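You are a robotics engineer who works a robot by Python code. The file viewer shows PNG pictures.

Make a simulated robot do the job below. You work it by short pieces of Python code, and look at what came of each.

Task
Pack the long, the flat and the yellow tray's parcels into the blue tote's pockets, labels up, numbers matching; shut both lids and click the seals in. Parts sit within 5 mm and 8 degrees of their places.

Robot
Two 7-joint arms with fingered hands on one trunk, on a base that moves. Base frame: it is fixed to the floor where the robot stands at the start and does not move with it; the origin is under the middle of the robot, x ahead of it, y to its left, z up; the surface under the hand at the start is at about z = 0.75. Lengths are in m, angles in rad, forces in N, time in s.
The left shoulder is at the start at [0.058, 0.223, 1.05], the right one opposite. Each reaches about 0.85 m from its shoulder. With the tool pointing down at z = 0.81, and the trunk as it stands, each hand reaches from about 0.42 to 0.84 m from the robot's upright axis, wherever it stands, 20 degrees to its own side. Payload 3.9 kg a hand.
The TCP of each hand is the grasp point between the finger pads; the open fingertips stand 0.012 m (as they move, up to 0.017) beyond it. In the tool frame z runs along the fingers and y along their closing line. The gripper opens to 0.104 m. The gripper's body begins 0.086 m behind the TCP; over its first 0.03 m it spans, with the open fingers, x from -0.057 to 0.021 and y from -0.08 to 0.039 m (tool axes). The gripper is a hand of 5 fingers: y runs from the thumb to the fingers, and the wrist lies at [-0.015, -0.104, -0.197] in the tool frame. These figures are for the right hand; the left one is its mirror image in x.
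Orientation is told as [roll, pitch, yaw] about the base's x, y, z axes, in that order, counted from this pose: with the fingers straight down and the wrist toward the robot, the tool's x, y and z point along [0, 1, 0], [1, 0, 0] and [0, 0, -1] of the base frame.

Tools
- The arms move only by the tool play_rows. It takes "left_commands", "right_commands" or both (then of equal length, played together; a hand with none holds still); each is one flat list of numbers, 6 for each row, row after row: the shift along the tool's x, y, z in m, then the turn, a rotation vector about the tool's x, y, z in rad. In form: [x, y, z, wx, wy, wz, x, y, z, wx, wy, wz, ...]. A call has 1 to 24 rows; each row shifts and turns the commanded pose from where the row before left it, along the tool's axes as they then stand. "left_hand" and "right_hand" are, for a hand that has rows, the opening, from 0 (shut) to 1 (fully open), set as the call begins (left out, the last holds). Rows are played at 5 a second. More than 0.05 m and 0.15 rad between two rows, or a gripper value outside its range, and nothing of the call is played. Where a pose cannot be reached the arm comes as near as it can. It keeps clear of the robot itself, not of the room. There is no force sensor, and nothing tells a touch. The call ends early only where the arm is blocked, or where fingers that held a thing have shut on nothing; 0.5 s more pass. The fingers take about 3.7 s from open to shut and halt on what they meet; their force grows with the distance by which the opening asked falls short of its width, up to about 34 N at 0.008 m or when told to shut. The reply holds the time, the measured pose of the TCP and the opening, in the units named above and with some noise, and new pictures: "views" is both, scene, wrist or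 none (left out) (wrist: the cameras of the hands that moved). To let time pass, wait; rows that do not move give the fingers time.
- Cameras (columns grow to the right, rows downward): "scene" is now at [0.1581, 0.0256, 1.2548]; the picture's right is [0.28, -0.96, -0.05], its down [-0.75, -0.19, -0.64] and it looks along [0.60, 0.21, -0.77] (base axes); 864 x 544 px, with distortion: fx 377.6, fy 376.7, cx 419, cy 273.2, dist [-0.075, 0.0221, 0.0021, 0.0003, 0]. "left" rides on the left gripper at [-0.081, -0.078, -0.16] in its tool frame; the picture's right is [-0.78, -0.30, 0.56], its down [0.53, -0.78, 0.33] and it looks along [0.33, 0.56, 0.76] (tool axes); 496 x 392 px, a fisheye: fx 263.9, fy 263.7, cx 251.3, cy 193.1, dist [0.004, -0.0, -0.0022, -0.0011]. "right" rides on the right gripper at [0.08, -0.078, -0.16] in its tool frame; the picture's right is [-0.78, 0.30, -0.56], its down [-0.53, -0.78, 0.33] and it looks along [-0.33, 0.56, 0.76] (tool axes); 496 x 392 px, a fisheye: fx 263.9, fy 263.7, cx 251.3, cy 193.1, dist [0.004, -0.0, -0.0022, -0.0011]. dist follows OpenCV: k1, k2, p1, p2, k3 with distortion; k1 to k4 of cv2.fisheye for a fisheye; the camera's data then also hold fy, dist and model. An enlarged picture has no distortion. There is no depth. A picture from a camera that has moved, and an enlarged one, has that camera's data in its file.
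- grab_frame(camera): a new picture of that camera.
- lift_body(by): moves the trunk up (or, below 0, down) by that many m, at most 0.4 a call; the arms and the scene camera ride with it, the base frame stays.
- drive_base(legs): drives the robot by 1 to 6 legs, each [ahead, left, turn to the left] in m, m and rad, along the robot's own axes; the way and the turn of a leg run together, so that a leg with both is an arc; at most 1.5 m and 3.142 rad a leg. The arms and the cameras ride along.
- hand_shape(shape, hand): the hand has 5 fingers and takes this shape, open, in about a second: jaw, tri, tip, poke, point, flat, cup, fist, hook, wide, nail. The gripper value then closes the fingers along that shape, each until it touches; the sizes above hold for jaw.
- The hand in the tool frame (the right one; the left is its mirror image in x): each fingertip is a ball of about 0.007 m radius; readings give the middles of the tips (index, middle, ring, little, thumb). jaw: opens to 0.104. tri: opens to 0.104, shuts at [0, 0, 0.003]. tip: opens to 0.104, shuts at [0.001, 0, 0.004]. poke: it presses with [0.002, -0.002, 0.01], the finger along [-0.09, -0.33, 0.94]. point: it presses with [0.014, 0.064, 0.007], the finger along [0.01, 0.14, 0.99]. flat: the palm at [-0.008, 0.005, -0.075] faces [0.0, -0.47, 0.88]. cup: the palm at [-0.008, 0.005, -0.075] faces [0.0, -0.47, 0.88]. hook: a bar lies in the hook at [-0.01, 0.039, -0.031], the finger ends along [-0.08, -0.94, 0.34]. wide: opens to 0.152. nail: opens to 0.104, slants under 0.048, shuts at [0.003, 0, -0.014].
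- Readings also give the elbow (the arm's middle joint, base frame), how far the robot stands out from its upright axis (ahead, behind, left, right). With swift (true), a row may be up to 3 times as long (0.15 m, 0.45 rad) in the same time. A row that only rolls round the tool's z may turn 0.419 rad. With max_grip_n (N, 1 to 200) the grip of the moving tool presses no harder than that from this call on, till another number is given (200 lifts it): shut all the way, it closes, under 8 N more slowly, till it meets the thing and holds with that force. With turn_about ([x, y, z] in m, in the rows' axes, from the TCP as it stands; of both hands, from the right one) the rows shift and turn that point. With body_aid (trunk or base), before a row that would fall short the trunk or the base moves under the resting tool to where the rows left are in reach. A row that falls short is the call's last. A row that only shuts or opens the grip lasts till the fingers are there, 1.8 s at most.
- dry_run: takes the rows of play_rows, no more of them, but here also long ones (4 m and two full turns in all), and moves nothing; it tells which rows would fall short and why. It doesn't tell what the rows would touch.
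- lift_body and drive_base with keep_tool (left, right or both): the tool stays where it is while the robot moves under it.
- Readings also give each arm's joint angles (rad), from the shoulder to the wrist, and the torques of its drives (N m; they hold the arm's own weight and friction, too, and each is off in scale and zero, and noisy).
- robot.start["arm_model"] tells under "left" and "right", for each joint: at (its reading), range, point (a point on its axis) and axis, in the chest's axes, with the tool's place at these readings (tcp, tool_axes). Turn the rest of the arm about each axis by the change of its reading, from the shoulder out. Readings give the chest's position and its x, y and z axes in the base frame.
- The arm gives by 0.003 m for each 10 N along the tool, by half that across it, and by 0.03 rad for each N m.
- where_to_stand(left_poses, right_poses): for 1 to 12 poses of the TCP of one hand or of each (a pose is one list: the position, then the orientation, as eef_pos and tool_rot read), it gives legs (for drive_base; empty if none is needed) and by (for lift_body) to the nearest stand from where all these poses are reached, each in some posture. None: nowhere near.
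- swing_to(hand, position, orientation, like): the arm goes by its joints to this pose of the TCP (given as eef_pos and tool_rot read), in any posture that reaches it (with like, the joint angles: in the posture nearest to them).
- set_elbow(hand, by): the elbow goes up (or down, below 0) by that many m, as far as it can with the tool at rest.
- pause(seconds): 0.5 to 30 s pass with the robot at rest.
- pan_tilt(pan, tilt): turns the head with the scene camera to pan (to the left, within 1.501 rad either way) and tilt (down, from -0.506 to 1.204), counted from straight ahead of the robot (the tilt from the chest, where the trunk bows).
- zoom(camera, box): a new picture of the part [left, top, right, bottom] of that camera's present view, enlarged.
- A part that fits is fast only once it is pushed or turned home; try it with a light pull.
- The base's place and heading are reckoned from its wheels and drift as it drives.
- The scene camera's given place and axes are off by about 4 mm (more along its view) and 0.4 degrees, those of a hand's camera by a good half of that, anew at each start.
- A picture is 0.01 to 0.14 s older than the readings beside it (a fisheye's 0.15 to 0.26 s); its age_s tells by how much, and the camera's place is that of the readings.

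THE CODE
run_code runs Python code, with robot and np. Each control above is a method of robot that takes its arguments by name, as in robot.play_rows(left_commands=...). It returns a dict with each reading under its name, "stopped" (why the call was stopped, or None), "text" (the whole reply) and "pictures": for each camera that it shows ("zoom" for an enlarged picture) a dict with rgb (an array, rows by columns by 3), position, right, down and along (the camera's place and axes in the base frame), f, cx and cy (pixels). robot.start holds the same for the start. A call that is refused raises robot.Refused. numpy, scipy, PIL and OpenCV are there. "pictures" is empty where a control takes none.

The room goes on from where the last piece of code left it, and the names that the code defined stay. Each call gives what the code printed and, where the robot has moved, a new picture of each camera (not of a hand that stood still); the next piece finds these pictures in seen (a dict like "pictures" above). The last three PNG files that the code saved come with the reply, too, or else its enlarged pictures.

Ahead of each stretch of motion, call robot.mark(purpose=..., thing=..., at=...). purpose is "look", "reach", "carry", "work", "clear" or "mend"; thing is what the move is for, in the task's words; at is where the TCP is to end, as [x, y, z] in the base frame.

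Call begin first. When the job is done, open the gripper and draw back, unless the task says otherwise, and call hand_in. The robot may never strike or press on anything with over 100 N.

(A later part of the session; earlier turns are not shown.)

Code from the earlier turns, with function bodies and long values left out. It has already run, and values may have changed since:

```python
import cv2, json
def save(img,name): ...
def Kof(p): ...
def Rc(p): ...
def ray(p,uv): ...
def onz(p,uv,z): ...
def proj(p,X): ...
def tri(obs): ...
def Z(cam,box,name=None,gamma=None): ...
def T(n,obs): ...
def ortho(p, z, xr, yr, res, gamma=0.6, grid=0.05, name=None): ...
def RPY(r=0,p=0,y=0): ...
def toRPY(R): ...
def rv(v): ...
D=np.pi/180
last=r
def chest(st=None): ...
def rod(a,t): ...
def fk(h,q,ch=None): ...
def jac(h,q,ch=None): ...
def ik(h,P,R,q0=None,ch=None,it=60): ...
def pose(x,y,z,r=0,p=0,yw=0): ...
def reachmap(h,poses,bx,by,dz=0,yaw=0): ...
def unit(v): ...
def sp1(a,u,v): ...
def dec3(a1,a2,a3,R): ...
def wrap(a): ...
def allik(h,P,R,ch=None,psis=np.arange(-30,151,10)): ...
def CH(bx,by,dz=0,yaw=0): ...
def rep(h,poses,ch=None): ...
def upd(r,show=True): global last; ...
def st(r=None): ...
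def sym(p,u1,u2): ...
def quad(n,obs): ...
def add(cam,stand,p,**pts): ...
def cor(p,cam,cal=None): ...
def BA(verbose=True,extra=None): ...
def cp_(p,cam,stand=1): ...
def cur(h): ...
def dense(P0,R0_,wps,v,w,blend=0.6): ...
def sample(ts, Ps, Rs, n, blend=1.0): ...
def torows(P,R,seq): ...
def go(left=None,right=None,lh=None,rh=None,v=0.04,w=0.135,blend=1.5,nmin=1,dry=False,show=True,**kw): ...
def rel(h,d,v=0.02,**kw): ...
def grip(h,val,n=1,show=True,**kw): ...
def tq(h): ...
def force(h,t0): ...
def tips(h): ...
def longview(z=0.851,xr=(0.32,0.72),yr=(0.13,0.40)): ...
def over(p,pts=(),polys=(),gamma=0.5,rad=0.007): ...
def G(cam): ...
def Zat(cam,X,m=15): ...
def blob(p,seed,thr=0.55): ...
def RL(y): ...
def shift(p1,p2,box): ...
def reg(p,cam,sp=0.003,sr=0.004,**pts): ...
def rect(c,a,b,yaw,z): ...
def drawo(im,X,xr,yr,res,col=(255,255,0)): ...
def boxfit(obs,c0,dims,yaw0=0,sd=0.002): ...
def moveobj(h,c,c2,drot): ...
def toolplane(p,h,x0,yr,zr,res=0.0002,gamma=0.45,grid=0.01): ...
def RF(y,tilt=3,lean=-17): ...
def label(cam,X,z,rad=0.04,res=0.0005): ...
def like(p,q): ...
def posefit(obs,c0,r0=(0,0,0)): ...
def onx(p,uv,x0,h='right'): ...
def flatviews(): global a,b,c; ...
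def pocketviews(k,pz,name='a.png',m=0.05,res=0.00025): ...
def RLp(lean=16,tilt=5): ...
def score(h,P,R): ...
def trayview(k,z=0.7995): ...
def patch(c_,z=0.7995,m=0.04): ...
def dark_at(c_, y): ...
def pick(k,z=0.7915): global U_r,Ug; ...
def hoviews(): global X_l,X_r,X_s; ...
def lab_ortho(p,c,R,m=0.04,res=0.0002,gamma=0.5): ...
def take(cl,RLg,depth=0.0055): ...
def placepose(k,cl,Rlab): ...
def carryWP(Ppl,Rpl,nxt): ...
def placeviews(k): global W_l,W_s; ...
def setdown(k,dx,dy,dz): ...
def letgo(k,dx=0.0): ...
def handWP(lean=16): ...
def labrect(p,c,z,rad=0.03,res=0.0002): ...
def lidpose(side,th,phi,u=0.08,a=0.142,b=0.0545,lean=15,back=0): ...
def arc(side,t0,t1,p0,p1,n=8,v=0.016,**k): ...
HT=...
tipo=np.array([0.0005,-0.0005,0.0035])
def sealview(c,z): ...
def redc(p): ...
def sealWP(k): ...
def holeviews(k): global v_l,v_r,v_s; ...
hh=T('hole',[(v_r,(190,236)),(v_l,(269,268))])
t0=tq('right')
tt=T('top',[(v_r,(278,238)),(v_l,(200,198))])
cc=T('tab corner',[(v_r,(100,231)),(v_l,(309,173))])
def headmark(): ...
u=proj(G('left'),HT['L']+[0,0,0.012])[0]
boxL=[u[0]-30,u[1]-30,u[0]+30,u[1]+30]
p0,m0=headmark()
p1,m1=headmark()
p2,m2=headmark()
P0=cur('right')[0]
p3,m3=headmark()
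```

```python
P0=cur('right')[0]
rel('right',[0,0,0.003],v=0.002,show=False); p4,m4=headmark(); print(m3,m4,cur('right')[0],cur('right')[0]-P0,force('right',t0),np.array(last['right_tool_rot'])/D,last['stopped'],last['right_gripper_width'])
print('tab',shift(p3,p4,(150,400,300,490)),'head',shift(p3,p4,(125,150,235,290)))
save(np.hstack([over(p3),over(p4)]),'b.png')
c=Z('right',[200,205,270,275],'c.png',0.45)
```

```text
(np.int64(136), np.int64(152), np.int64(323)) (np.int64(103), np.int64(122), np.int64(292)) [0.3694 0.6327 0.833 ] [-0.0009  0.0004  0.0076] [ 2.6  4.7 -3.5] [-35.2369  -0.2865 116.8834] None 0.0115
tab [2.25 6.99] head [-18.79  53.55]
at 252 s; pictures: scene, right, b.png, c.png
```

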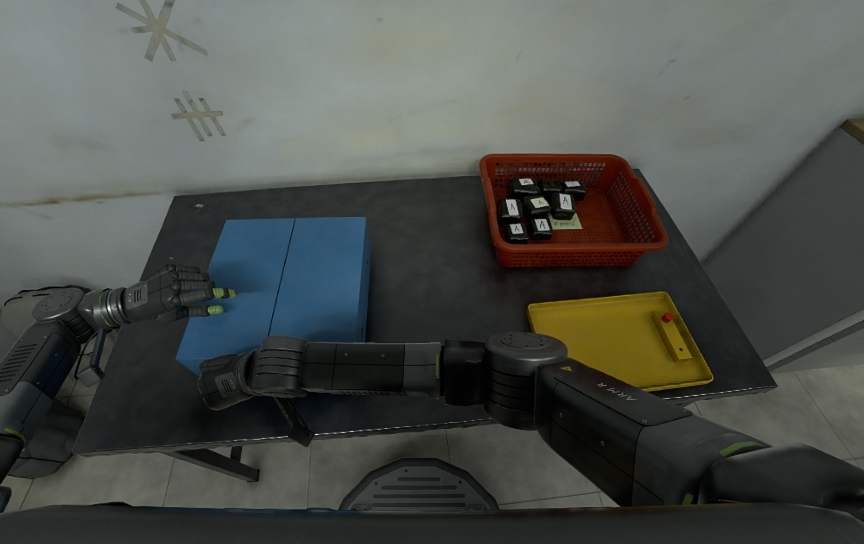

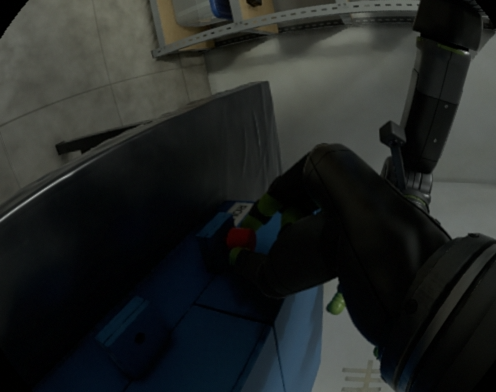

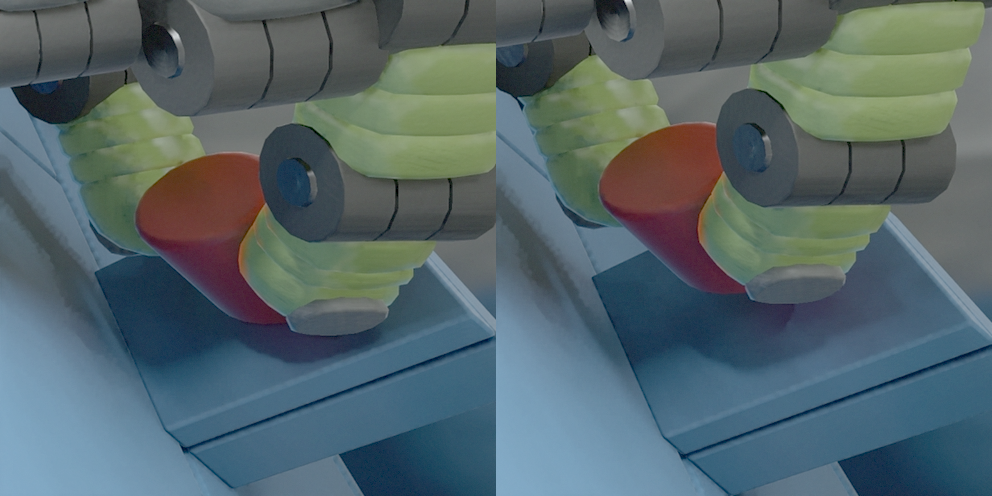

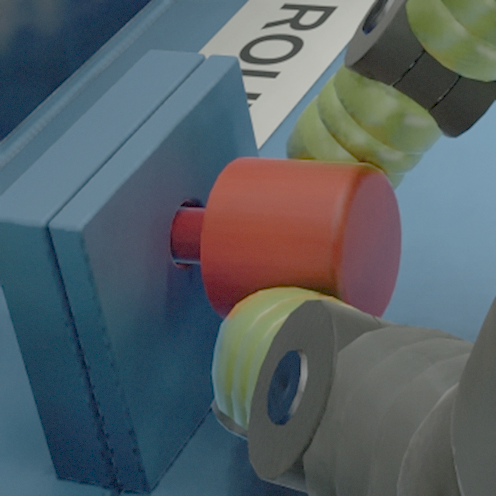

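```python
robot.mark(purpose='mend',thing='seal',at=[0.37,0.6325,0.8255])
P,R=cur('right')
go(right=[(P+[0,0,0.024],R,0.008)],show=False,max_grip_n=25)
go(right=[(P+[0,0,0.0105],R,0.005)],show=False); print(cur('right')[0]); holeviews('L')
```

```text
[0.3683 0.6337 0.8428]
at 255 s; pictures: scene, right, a.png, b.png
```

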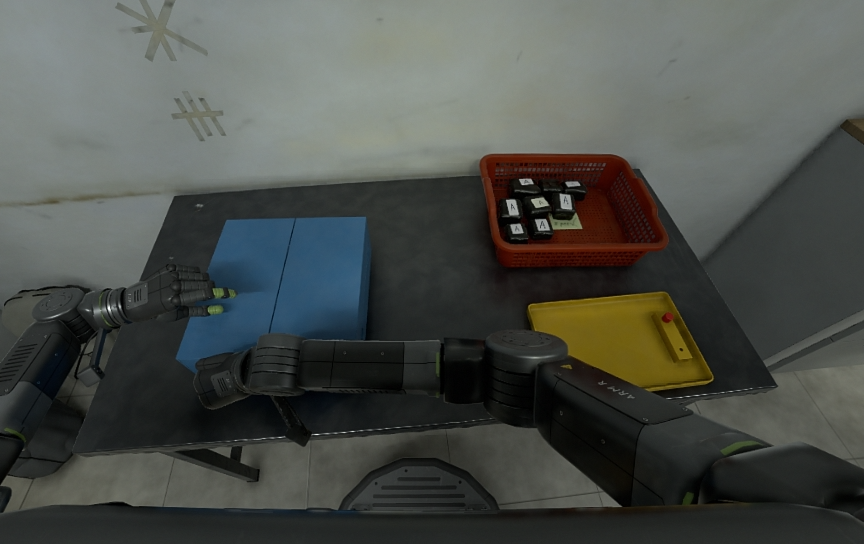

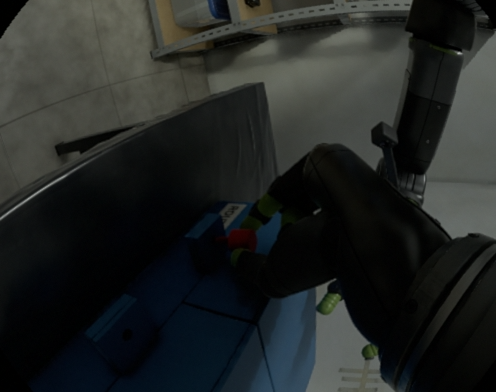

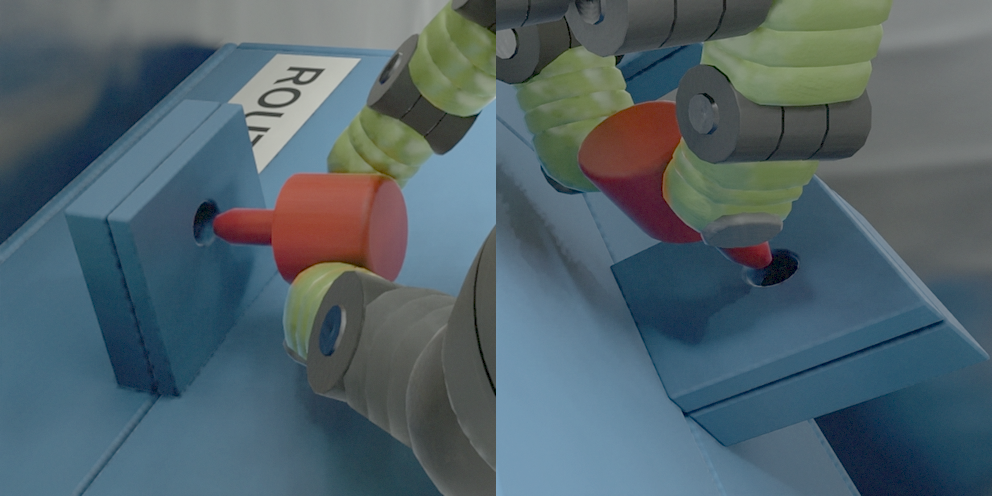

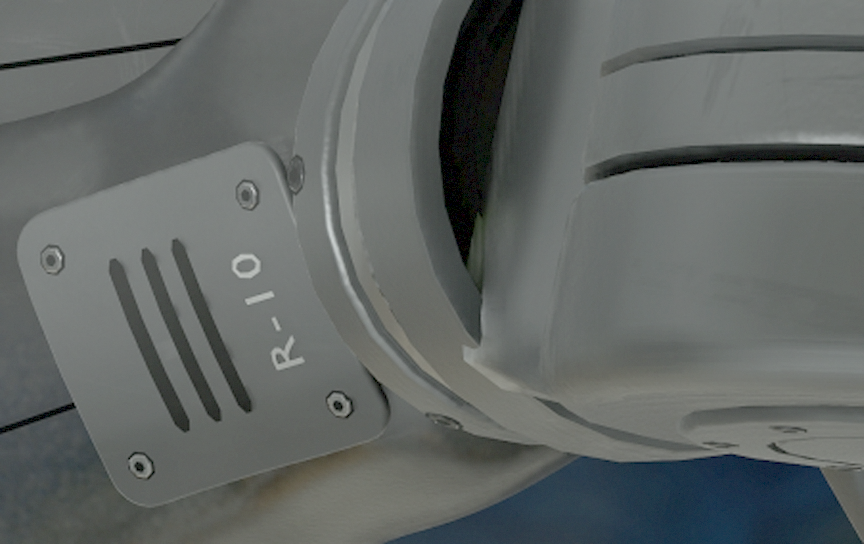

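```python
def presshome(k,e):
    global p2,p3
    P,R=cur('right'); t0=tq('right'); Pseat=P-[e[0],e[1],e[2]+0.015]
    robot.mark(purpose='work',thing='seal',at=Pseat.tolist())
    go(right=[(P-[e[0],e[1],0.003],R,0.003),(Pseat-[0,0,0.012],R,0.003)],blend=1,max_grip_n=28,show=False); print('pressed',cur('right')[0],cur('right')[0]-Pseat,force('right',t0),last['stopped'])
    p2,m2=headmark(); c2=Z('right',[200,205,270,275])
    if cur('right')[0][2]-Pseat[2]<0.003:
        rel('right',[0,0,0.012+0.0035],v=0.004,show=False); print('pulled',cur('right')[0],cur('right')[0]-Pseat,force('right',t0),last['right_gripper_width'])
    p3,m3=headmark(); c3=Z('right',[200,205,270,275]); print(m2,m3)
    save(np.hstack([over(p2),over(p3)]),'b.png'); save(np.hstack([over(c2),over(c3)]),'c.png')
hh=T('hole',[(v_r,(206,223)),(v_l,(276,268.5))]); pp=T('pin',[(v_r,(215,224)),(v_l,(268,259))]); e=pp-hh; print(e)
presshome('L',e)
```

```text
hole [0.3694 0.633  0.8156] [0.0003 0.0003]
pin [0.3692 0.6328 0.8176] [0.0003 0.0003]
[-0.0002 -0.0002  0.002 ]
pressed [0.369  0.6348 0.8268] [0.0005 0.0009 0.001 ] [ -4.7   2.9 -17.7] None
pulled [0.3686 0.6345 0.8261] [0.0001 0.0006 0.0003] [-0.3 -1.6  4. ] 0.0118
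(np.int64(138), np.int64(164), np.int64(336)) (np.int64(137), np.int64(152), np.int64(324))
at 259 s; pictures: scene, right, b.png, c.png
```

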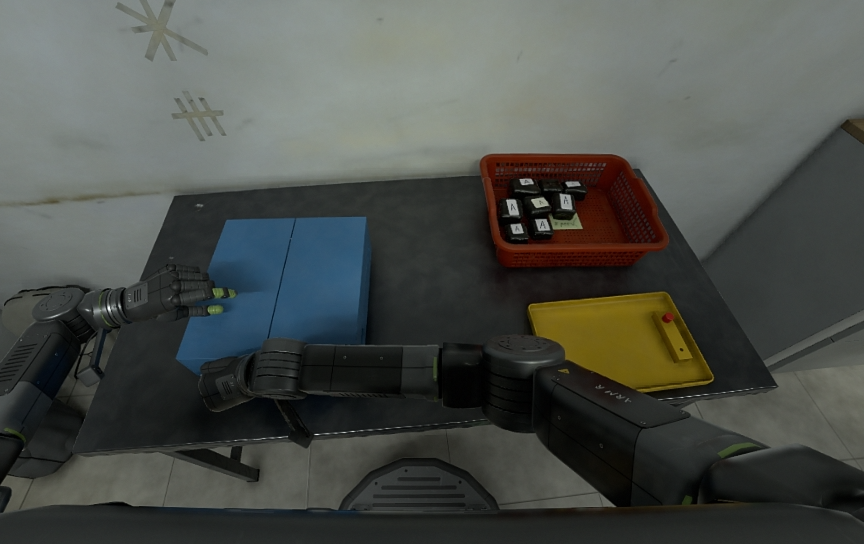

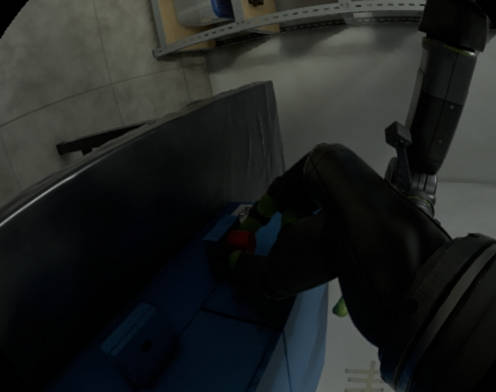

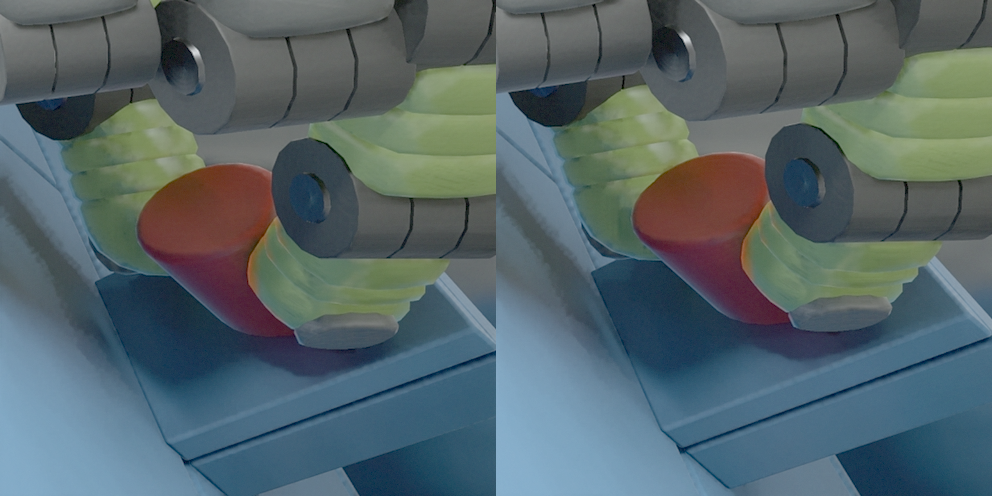

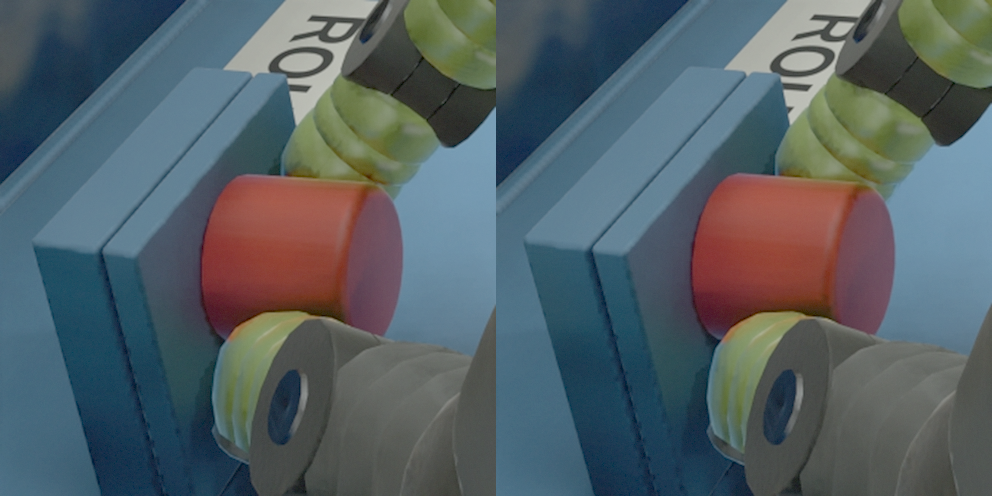

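```python
def release_seal():
    robot.mark(purpose='clear',thing='seal',at=(cur('right')[0]+[-0.005,0,0.03]).tolist())
    rel('right',[0,0,-0.003],v=0.003,rh=0.31,blend=0,nmin=4,show=False); print(last['right_gripper_width'],last['right_fingertips'])
    if last['right_gripper_width']<0.027: grip('right',0.31)
release_seal()
sF=np.array([0.5192,-0.2128,0.789]); Rs=RF(30,0,-35); Pg=sF-[0,0,0.0065]-Rs@tipo
P,R=cur('right')
wp=[(P+[-0.002,0,0.025],R,0.008),([0.365,0.57,0.90],R,0.03),([0.39,0.40,0.915],RF(105,0,-35)),([0.46,0.13,0.90],RF(70,0,-35)),(Pg+[-0.005,0.02,0.07],Rs),(Pg+[0,0,0.02],Rs,0.015)]
r=go(right=wp+[(Pg,Rs)],dry=True)
if 'every row' in r['text']:
    robot.mark(purpose='reach',thing='seal',at=Pg.tolist())
    go(right=wp,blend=2); sr2,ss2=sealview(sF,sF[2]); print(tips('right')[[0,4]],Pg)
p5,m5=headmark(); save(over(p5),'c.png')
```

```text
0.032 [[0.0015, 0.0227, 0.0043], [-0.0092, -0.0043, -0.0471], [-0.0252, -0.0072, -0.0545], [-0.0362, -0.0075, -0.0616], [-0.0009, -0.0244, 0.0026]]
DRY 31 every row is in reach
right fingertips at the last pose, as now bent (base frame): [[0.539, -0.201, 0.782], [0.505, -0.197, 0.829], [0.507, -0.205, 0.845], [0.508, -0.21, 0.857], [0.499, -0.226, 0.784]]
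t 268.5 stopped None base [0.0809, 0.3131, 0.004] chest [0.0518, 0.3154, 1.2701]
l [0.4742 0.6524 0.9223] [ 20.6 -47.9 -89.3] w 0.0535 tip q [ 0.11  0.86 -0.14  1.18  2.44 -1.48 -2.05] E [0.14 0.79 1.06]
r [ 0.5191 -0.2108  0.805 ] [-35.1  -0.1  29.9] w 0.032 tip q [ 0.25  1.22 -0.86  1.49  0.15 -0.3   0.43] E [ 0.14 -0.21  1.15]
["right joints allow a turn about the tool's z of: [6.283, -0.175]"]
[[ 0.5394 -0.2006  0.8006]
 [ 0.4991 -0.2249  0.8034]] [ 0.5188 -0.2112  0.7857]
at 268 s; pictures: scene, right, a.png, b.png, c.png
```

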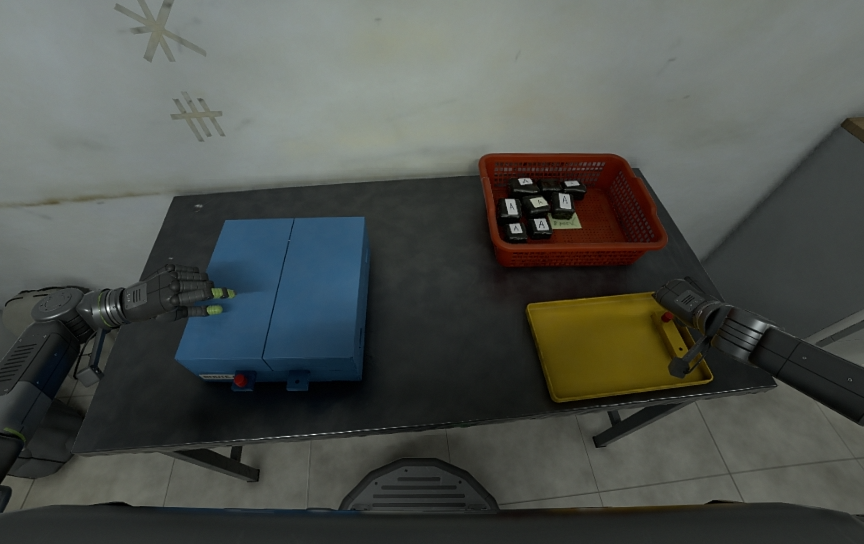

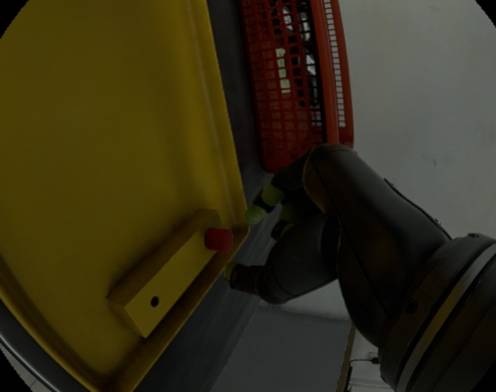

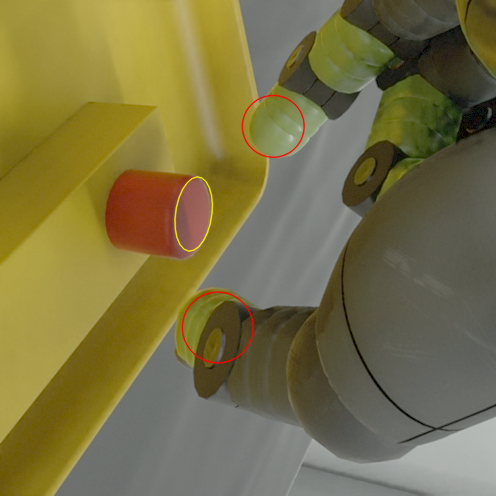

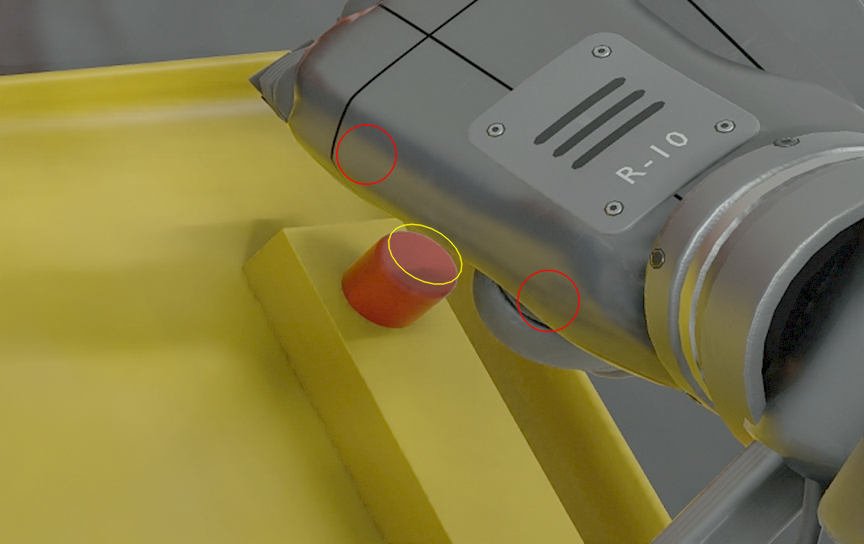

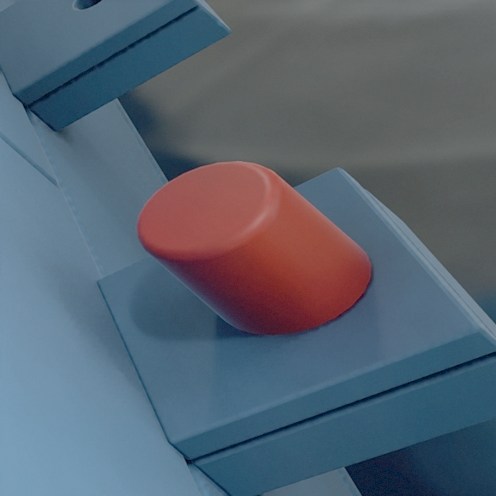

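```python
sF=T('top',[(sr2,(190,216)),(ss2,(419,262))]); d=ray(sr2,(190,216))[0]; sF=sr2['position']+d*((sF-sr2['position'])@d+0.0007); print(sF)
Pg=sF-[0,0,0.0065]-Rs@tipo
go(right=[(Pg,Rs,0.007)],show=False)
p=cor(Z('right',[180,180,310,310]),'right'); e=redc(p)-proj(p,sF-[0,0,0.008])[0]; print(e,cur('right')[0]-Pg)
ok=False
if np.linalg.norm(e)<18:
    grip('right',0.0,n=2,max_grip_n=16,show=False); print(last['right_gripper_width'])
    s0=Z('right',[180,180,310,310])
    if 0.013<last['right_gripper_width']<0.021:
        robot.mark(purpose='carry',thing='seal',at=(HT['R']+[0,0,0.012]).tolist())
        rel('right',[0,0,0.03],v=0.008,show=False)
        s1=Z('right',[180,180,310,310]); print(redc(s1)-redc(s0)); ok=np.linalg.norm(redc(s1)-redc(s0))<20 and last['right_gripper_width']>0.012
        save(np.hstack([over(p),over(s0),over(s1)]),'c.png')
if ok:
    Ri=RF(110,0,-35); wp=sealWP('R'); wp[2]=([0.385,0.40,0.915],RF(104,0,-35)); wp[1]=([0.46,0.13,0.90],RF(70,0,-35)); wp[-1]=(wp[-1][0]-[0,0,0.003],Ri,0.012)
    r=go(right=wp+[(wp[-1][0]-[0,0,0.032],Ri)],dry=True)
    if 'every row' in r['text']:
        go(right=wp,blend=2); print(wp[-1][0]); holeviews('R')
```

```text
top [ 0.5169 -0.2114  0.7892] [0.0007 0.0007]
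[ 0.5173 -0.2123  0.7892]
[-5.2057 -2.7235] [ 0.0003 -0.0007  0.0006]
0.0129
at 272 s; pictures: scene, right, 513_zoom.png, 515_zoom.png
```

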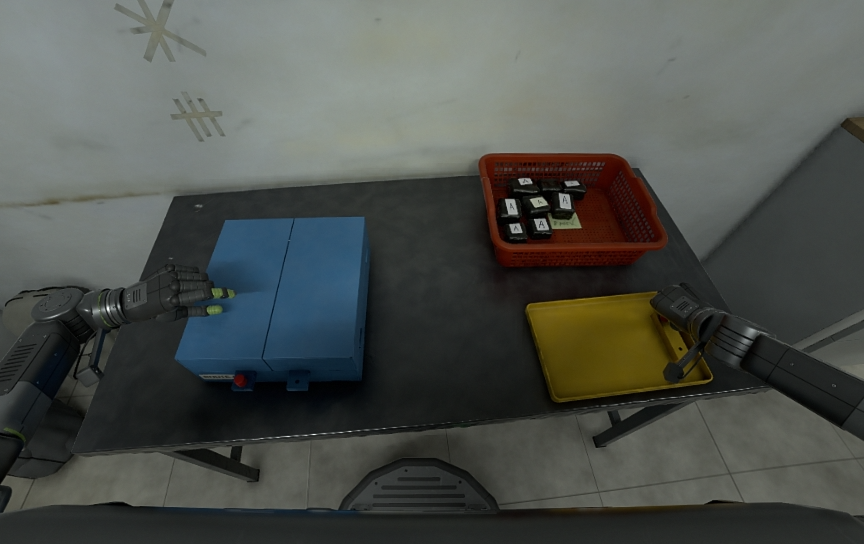

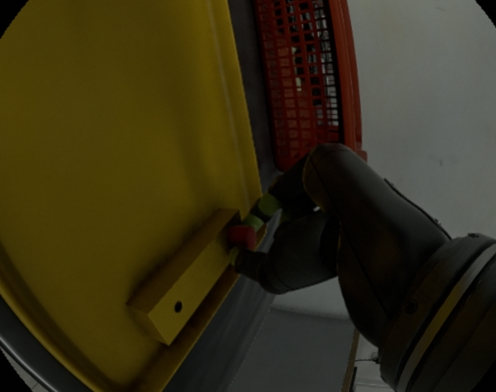

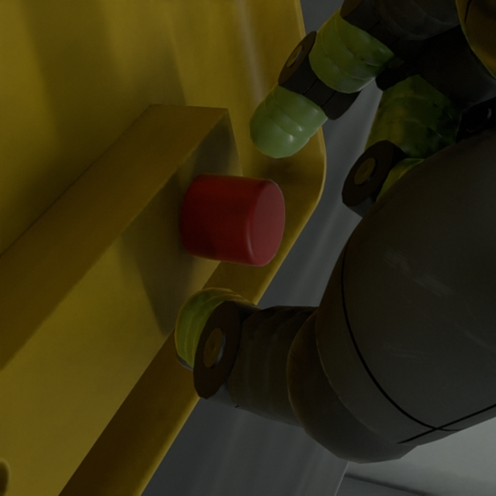

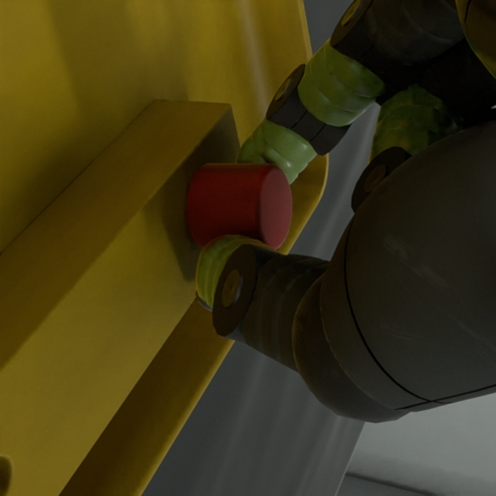

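```python
print(last['right_fingertips'])
robot.mark(purpose='carry',thing='seal',at=(HT['R']+[0,0,0.012]).tolist())
rel('right',[0,0,0.028],v=0.006,show=False)
s1=Z('right',[180,180,310,310]); print(redc(s1)-redc(s0),last['right_gripper_width']); ok=np.linalg.norm(redc(s1)-redc(s0))<20 and last['right_gripper_width']>0.011
save(np.hstack([over(p),over(s0),over(s1)]),'c.png')
if ok:
    Ri=RF(110,0,-35); wp=sealWP('R'); wp[2]=([0.385,0.40,0.915],RF(104,0,-35)); wp[1]=([0.46,0.13,0.90],RF(70,0,-35)); wp[-1]=(wp[-1][0]-[0,0,0.002],Ri,0.012)
    r=go(right=wp+[(wp[-1][0]-[0,0,0.032],Ri)],dry=True)
    if 'every row' in r['text']:
        go(right=wp,blend=2); print(wp[-1][0]); holeviews('R')
```

```text
[[-0.0002, 0.0136, 0.0043], [-0.0077, -0.0029, -0.0545], [-0.0247, -0.0066, -0.062], [-0.0357, -0.0082, -0.0678], [0.0001, -0.0118, 0.0029]]
[-7.3332 -0.9934] 0.0122
DRY 28 every row is in reach
right fingertips at the last pose, as now bent (base frame): [[0.368, 0.547, 0.813], [0.347, 0.522, 0.868], [0.357, 0.522, 0.884], [0.364, 0.524, 0.894], [0.377, 0.522, 0.813]]
t 280.4 stopped None base [0.0809, 0.3131, 0.004] chest [0.0517, 0.3192, 1.2707]
l [0.474  0.6541 0.9228] [ 20.4 -48.2 -89.3] w 0.0535 tip q [ 0.11  0.86 -0.14  1.18  2.44 -1.47 -2.05] E [0.13 0.78 1.06]
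r [0.3719 0.5339 0.8482] [-35.   -0.1 110.1] w 0.0136 tip q [ 0.67  0.05 -1.52  1.67  0.38 -0.83 -0.46] E [0.29 0.1  1.02]
["right joints allow a turn about the tool's z of: [0.698, -1.396]"]
[0.3705 0.5346 0.8456]
at 280 s; pictures: scene, right, c.png, a.png, b.png
```

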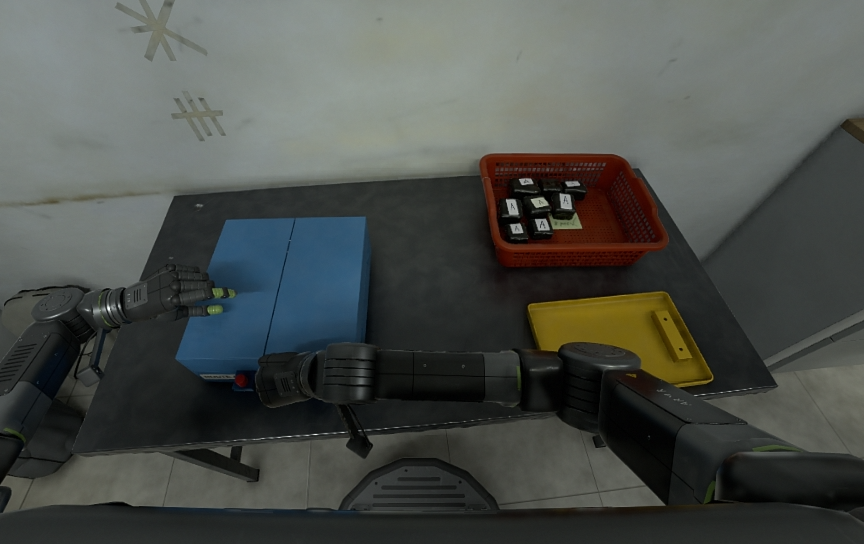

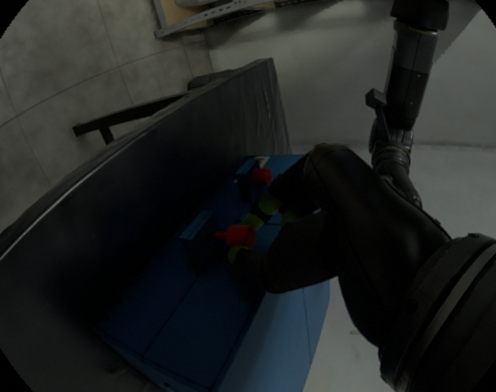

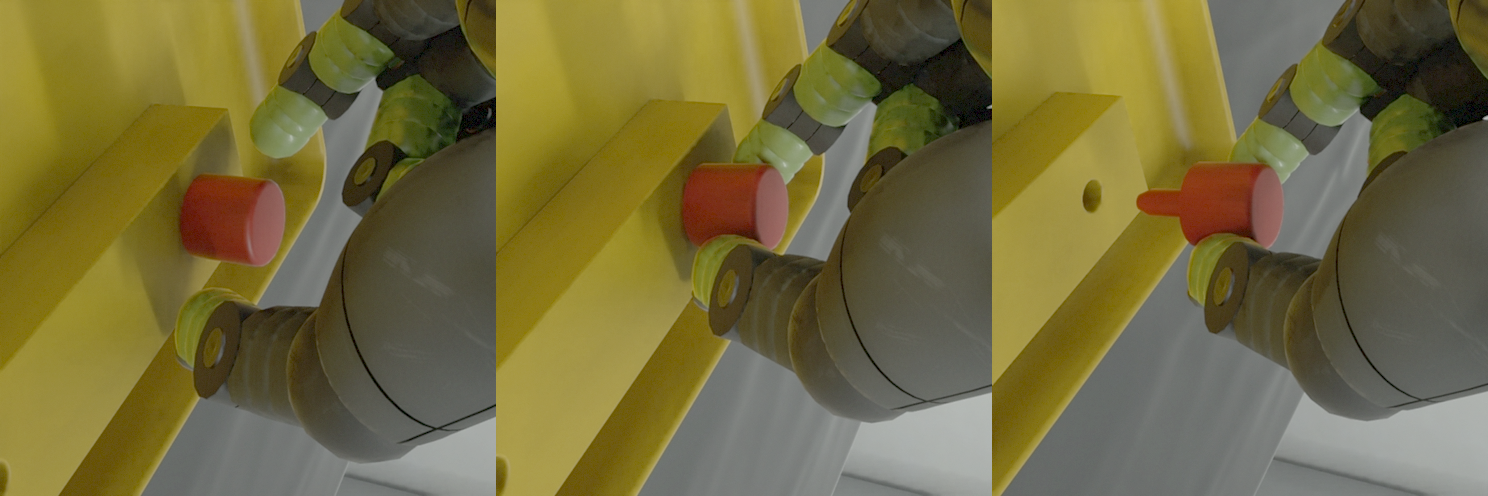

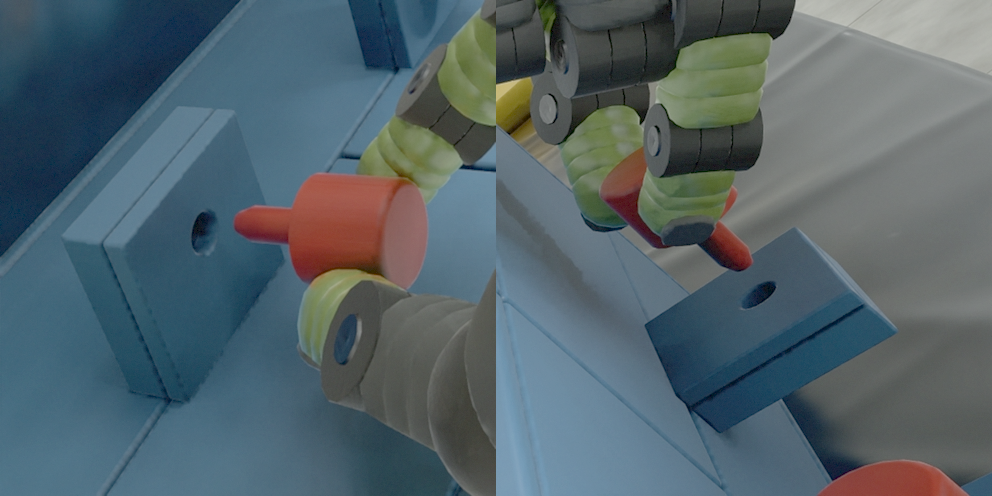

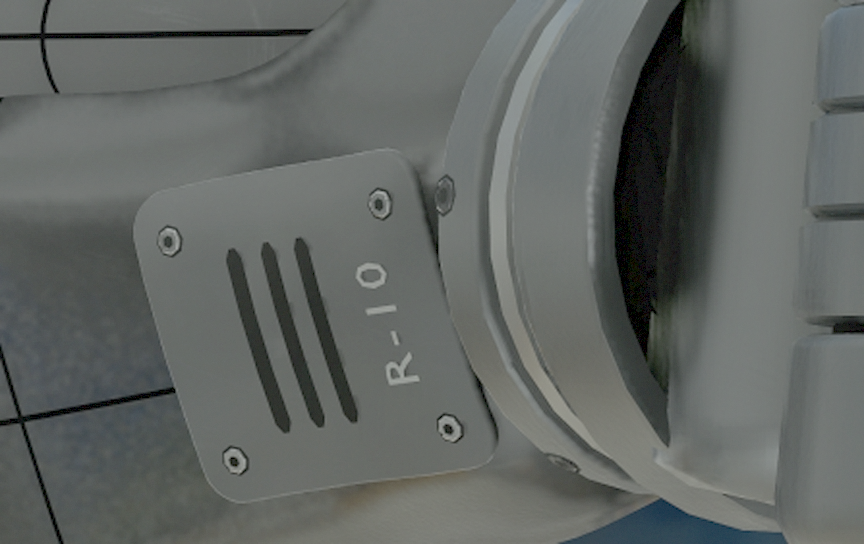

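```python
hh=T('hole',[(v_r,(204,233)),(v_l,(262,295))]); pp=T('pin',[(v_r,(237,222)),(v_l,(249,264))])
hd=T('head',[(v_r,(406,235)),(v_l,(135,175))])
print(hh,pp,pp-hh,hd, cur('right'))
holeviews('R')
```

```text
hole [0.3727 0.5316 0.815 ] [0. 0.]
pin [0.3698 0.5321 0.8224] [0.0001 0.0001]
head [0.3707 0.5343 0.8526] [0.0005 0.0005]
[0.3727 0.5316 0.815 ] [0.3698 0.5321 0.8224] [-0.0029  0.0004  0.0074] [0.3707 0.5343 0.8526] (array([0.3719, 0.5339, 0.8482]), array([[-0.7698, -0.344 ,  0.5376],
       [-0.2814,  0.939 ,  0.1979],
       [-0.5729,  0.001 , -0.8196]]))
at 280 s; pictures: a.png, b.png
```

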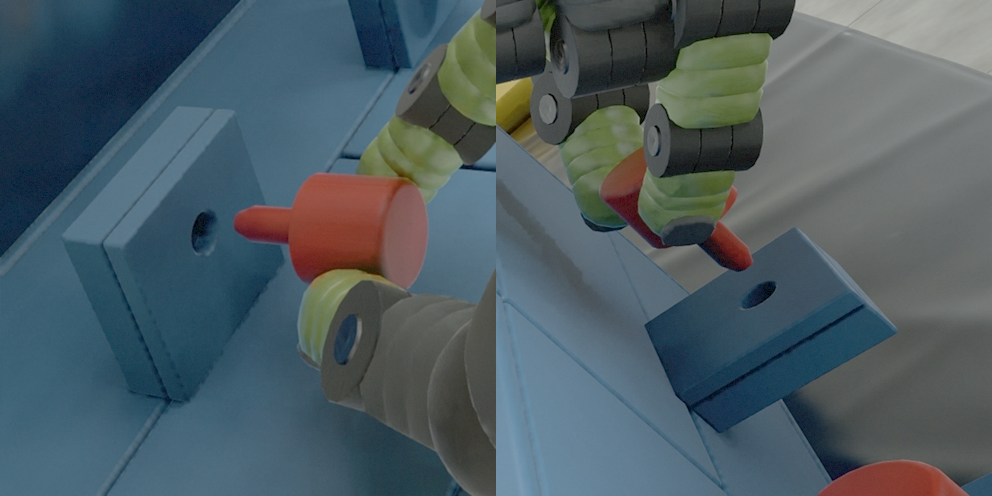

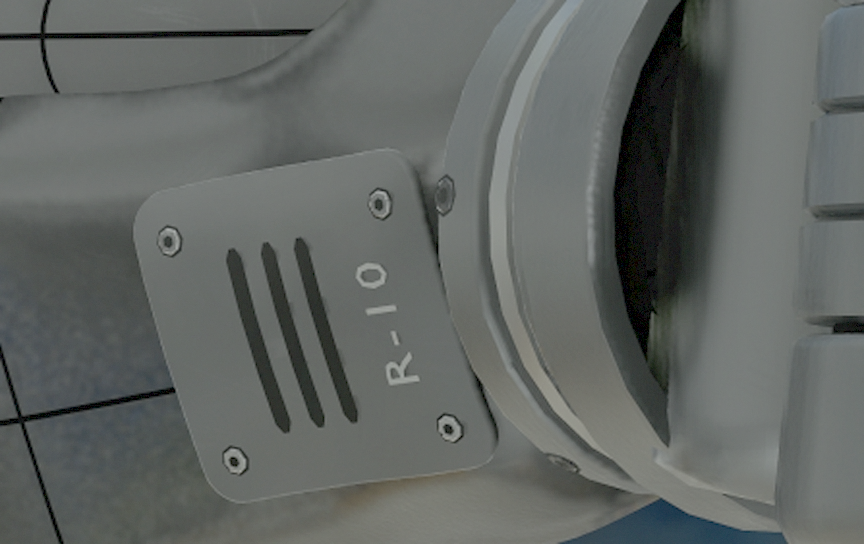

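```python
e=pp-hh
robot.mark(purpose='carry',thing='seal',at=(cur('right')[0]-[e[0],e[1],e[2]-0.002]).tolist())
rel('right',[-e[0],-e[1],-(e[2]-0.002)],v=0.004)
holeviews('R')
```

```text
t 281.3 stopped None base [0.0809, 0.3131, 0.004] chest [0.0518, 0.3191, 1.2707]
l [0.4741 0.6542 0.9228] [ 20.4 -48.2 -89.3] w 0.0535 tip q [ 0.11  0.86 -0.14  1.18  2.44 -1.47 -2.05] E [0.13 0.78 1.06]
r [0.3733 0.5325 0.8443] [-35.   -0.1 110.1] w 0.0127 tip q [ 0.67  0.06 -1.52  1.66  0.38 -0.81 -0.47] E [0.29 0.1  1.02]
["right joints allow a turn about the tool's z of: [0.698, -1.396]"]
at 281 s; pictures: scene, right, a.png, b.png
```

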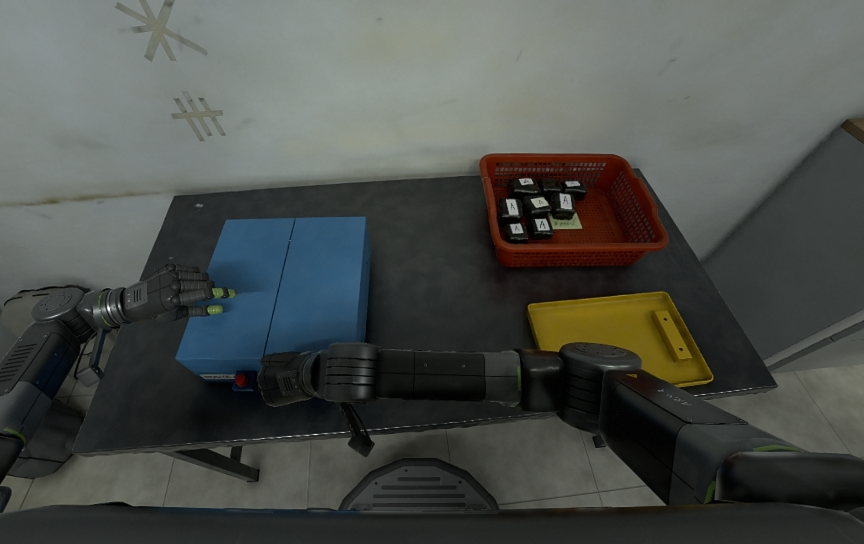

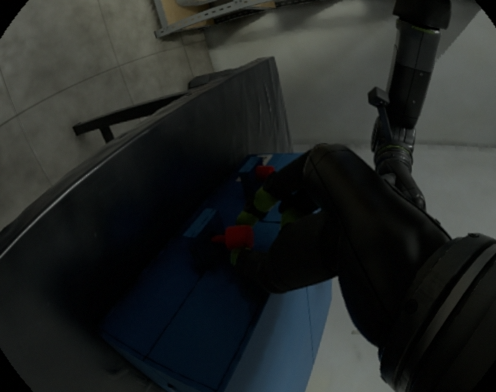

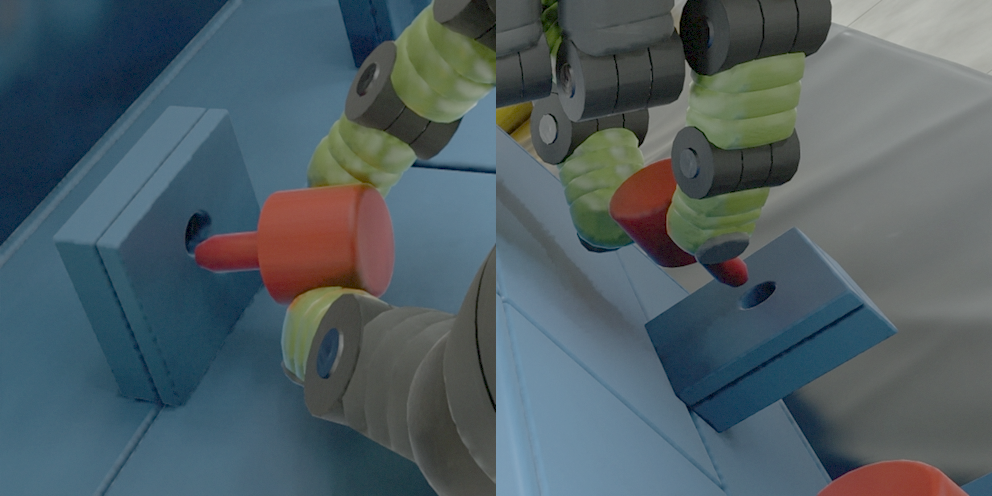

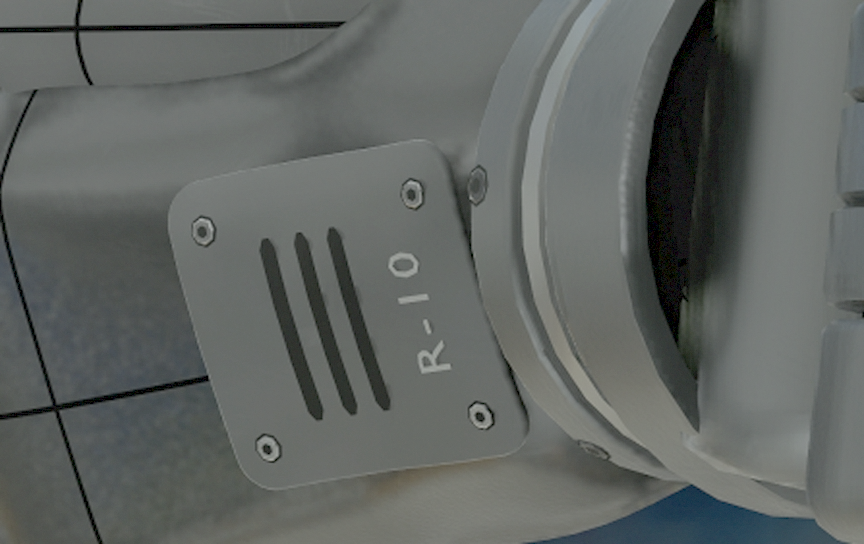

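```python
hh=T('hole',[(v_r,(198,231)),(v_l,(262,295))]); pp=T('pin',[(v_r,(197,254)),(v_l,(246,282))])
print(pp-hh, cur('right'), last['right_eef_pos'] if 'right_eef_pos' in last else list(last.keys()))
c=Z('right',[195,205,265,275]); save(over(c),'c.png')
```

```text
hole [0.3724 0.5315 0.8146] [0.0004 0.0004]
pin [0.3731 0.527  0.8168] [0.0003 0.0003]
[ 0.0007 -0.0045  0.0022] (array([0.3733, 0.5325, 0.8443]), array([[-0.7698, -0.344 ,  0.5376],
       [-0.2814,  0.939 ,  0.1979],
       [-0.5729,  0.001 , -0.8196]])) [0.3733, 0.5325, 0.8443]
at 281 s; pictures: c.png
```

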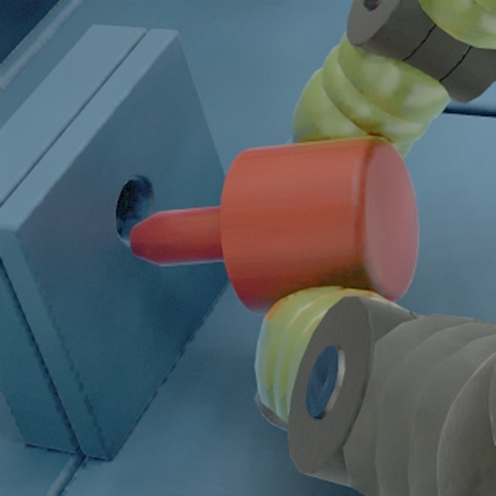

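```python
X=np.array([[0.3725,0.531,0.832]])
w_r=cor(Zat('right',X,36),'right'); w_l=cor(Zat('left',X,26),'left')
save(np.hstack([over(w_r),over(w_l)]),'a.png')
print(tips('right'), last['right_gripper_width'])
```

```text
[[0.3675 0.5446 0.8379]
 [0.3494 0.5211 0.8964]
 [0.3592 0.5224 0.9128]
 [0.3665 0.5235 0.9232]
 [0.3798 0.5209 0.841 ]] 0.0127
at 281 s; pictures: a.png
```

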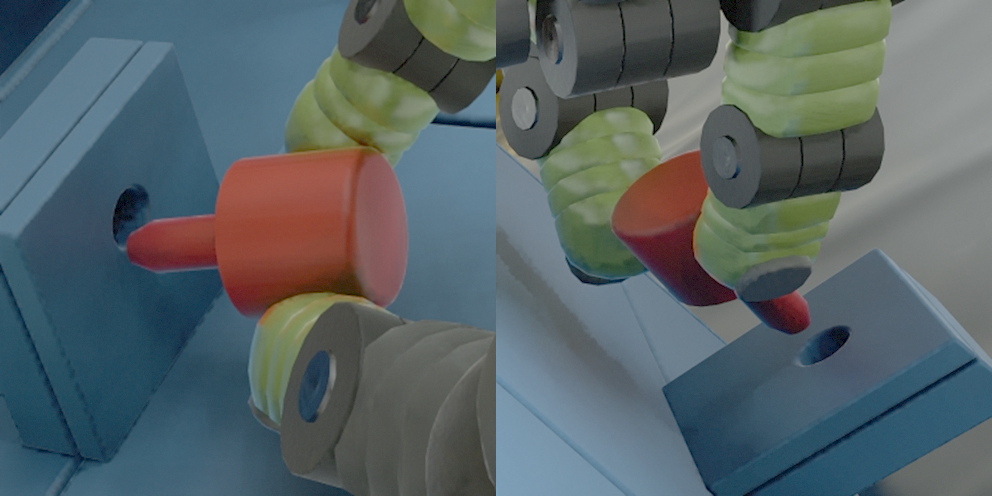

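```python
from scipy.optimize import least_squares
pp=T('pin',[(w_r,(128,247)),(w_l,(308,327))]); hh=T('hole',[(w_r,(131,215)),(w_l,(328,346))])
def circ(C,a,r,n=90):
    a=a/np.linalg.norm(a); u=np.cross(a,[1,0,0]); u/=np.linalg.norm(u); v=np.cross(a,u); t=np.linspace(0,2*np.pi,n)
    return C+r*(np.cos(t)[:,None]*u+np.sin(t)[:,None]*v)
top_r=np.array([(372,146),(394,166),(407,215),(404,275),(387,307),(362,285),(354,230),(359,170)])
top_l=np.array([(116,222),(124,198),(146,176),(180,157),(202,151),(130,238),(165,233),(195,218)])
bot_r=np.array([(240,157),(222,178),(215,225),(222,280),(245,315)])
bot_l=np.array([(190,303),(215,306),(238,297)])
def res(x):
    P0=x[:3]; a=np.array([x[3],x[4],1.]); a/=np.linalg.norm(a); L,r,Lb=x[5],x[6],x[7]
    out=[]
    for p,pts,l in((w_r,top_r,L),(w_l,top_l,L),(w_r,bot_r,Lb),(w_l,bot_l,Lb)):
        c=proj(p,circ(P0+a*l,a,r,720)); out+=list(np.min(np.linalg.norm(pts[:,None]-c[None],axis=2),axis=1))
    out+=list(proj(w_r,P0[None])[0]-[128,247])+list(proj(w_l,P0[None])[0]-[308,327])
    return np.array(out)
s=least_squares(res,np.r_[pp,0,0.1,0.031,0.009,0.015],x_scale=[1e-3]*3+[.05,.05,1e-3,1e-3,1e-3]); print(s.x,np.abs(s.fun).mean())
x=s.x; ax=np.array([x[3],x[4],1.]); ax/=np.linalg.norm(ax); print('axis',ax,np.degrees(np.arccos(ax[2])))
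ims=[]
for p in(w_r,w_l):
    im=np.ascontiguousarray(over(p))
    for l in(x[5],x[7]): cv2.polylines(im,[proj(p,circ(x[:3]+ax*l,ax,x[6])).astype(np.int32)],True,(0,255,0),1)
    cv2.polylines(im,[proj(p,np.array([x[:3],x[:3]+ax*x[5]])).astype(np.int32)],False,(255,255,0),1)
    cv2.polylines(im,[proj(p,np.array([hh,hh+[0,0,0.033]])).astype(np.int32)],False,(0,255,255),1)
    ims.append(im)
save(np.hstack(ims),'a.png')
```

```text
pin [0.373  0.5268 0.8166] [0.0002 0.0002]
hole [0.3725 0.5314 0.8146] [0.0003 0.0003]
[ 0.3729  0.5269  0.8166 -0.0838  0.1774  0.0314  0.0088  0.0155] 1.470469466869457
axis [-0.0822  0.174   0.9813] 11.098265977539016
at 281 s; pictures: a.png
```

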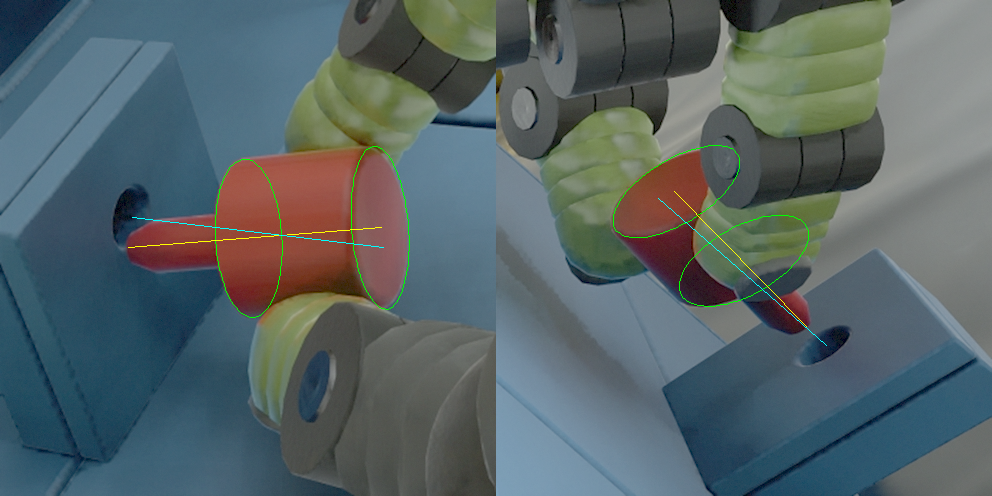

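```python
print(last['right_fingertips'])
from scipy.spatial.transform import Rotation as Rot_
P,R=cur('right'); pin=x[:3].copy()
k_=np.cross(ax,[0,0,1]); Q=Rot_.from_rotvec(k_/np.linalg.norm(k_)*np.arcsin(np.linalg.norm(k_))).as_matrix()
Pn=hh+[0,0,0.002]+Q@(P-pin); Rn=Q@R
print(Pn)
r=go(right=[(Pn,Rn),(Pn-[0,0,0.03],Rn)],dry=True)
```

```text
[[0.0047, 0.0133, 0.0045], [-0.0082, -0.0024, -0.0578], [-0.0255, -0.0046, -0.0657], [-0.0374, -0.006, -0.0701], [0.0001, -0.0131, 0.0039]]
[0.3752 0.5322 0.8447]
DRY 4 every row is in reach
right fingertips at the last pose, as now bent (base frame): [[0.369, 0.544, 0.81], [0.355, 0.512, 0.864], [0.367, 0.51, 0.879], [0.375, 0.509, 0.889], [0.381, 0.521, 0.808]]
at 281 s; pictures: scene
```

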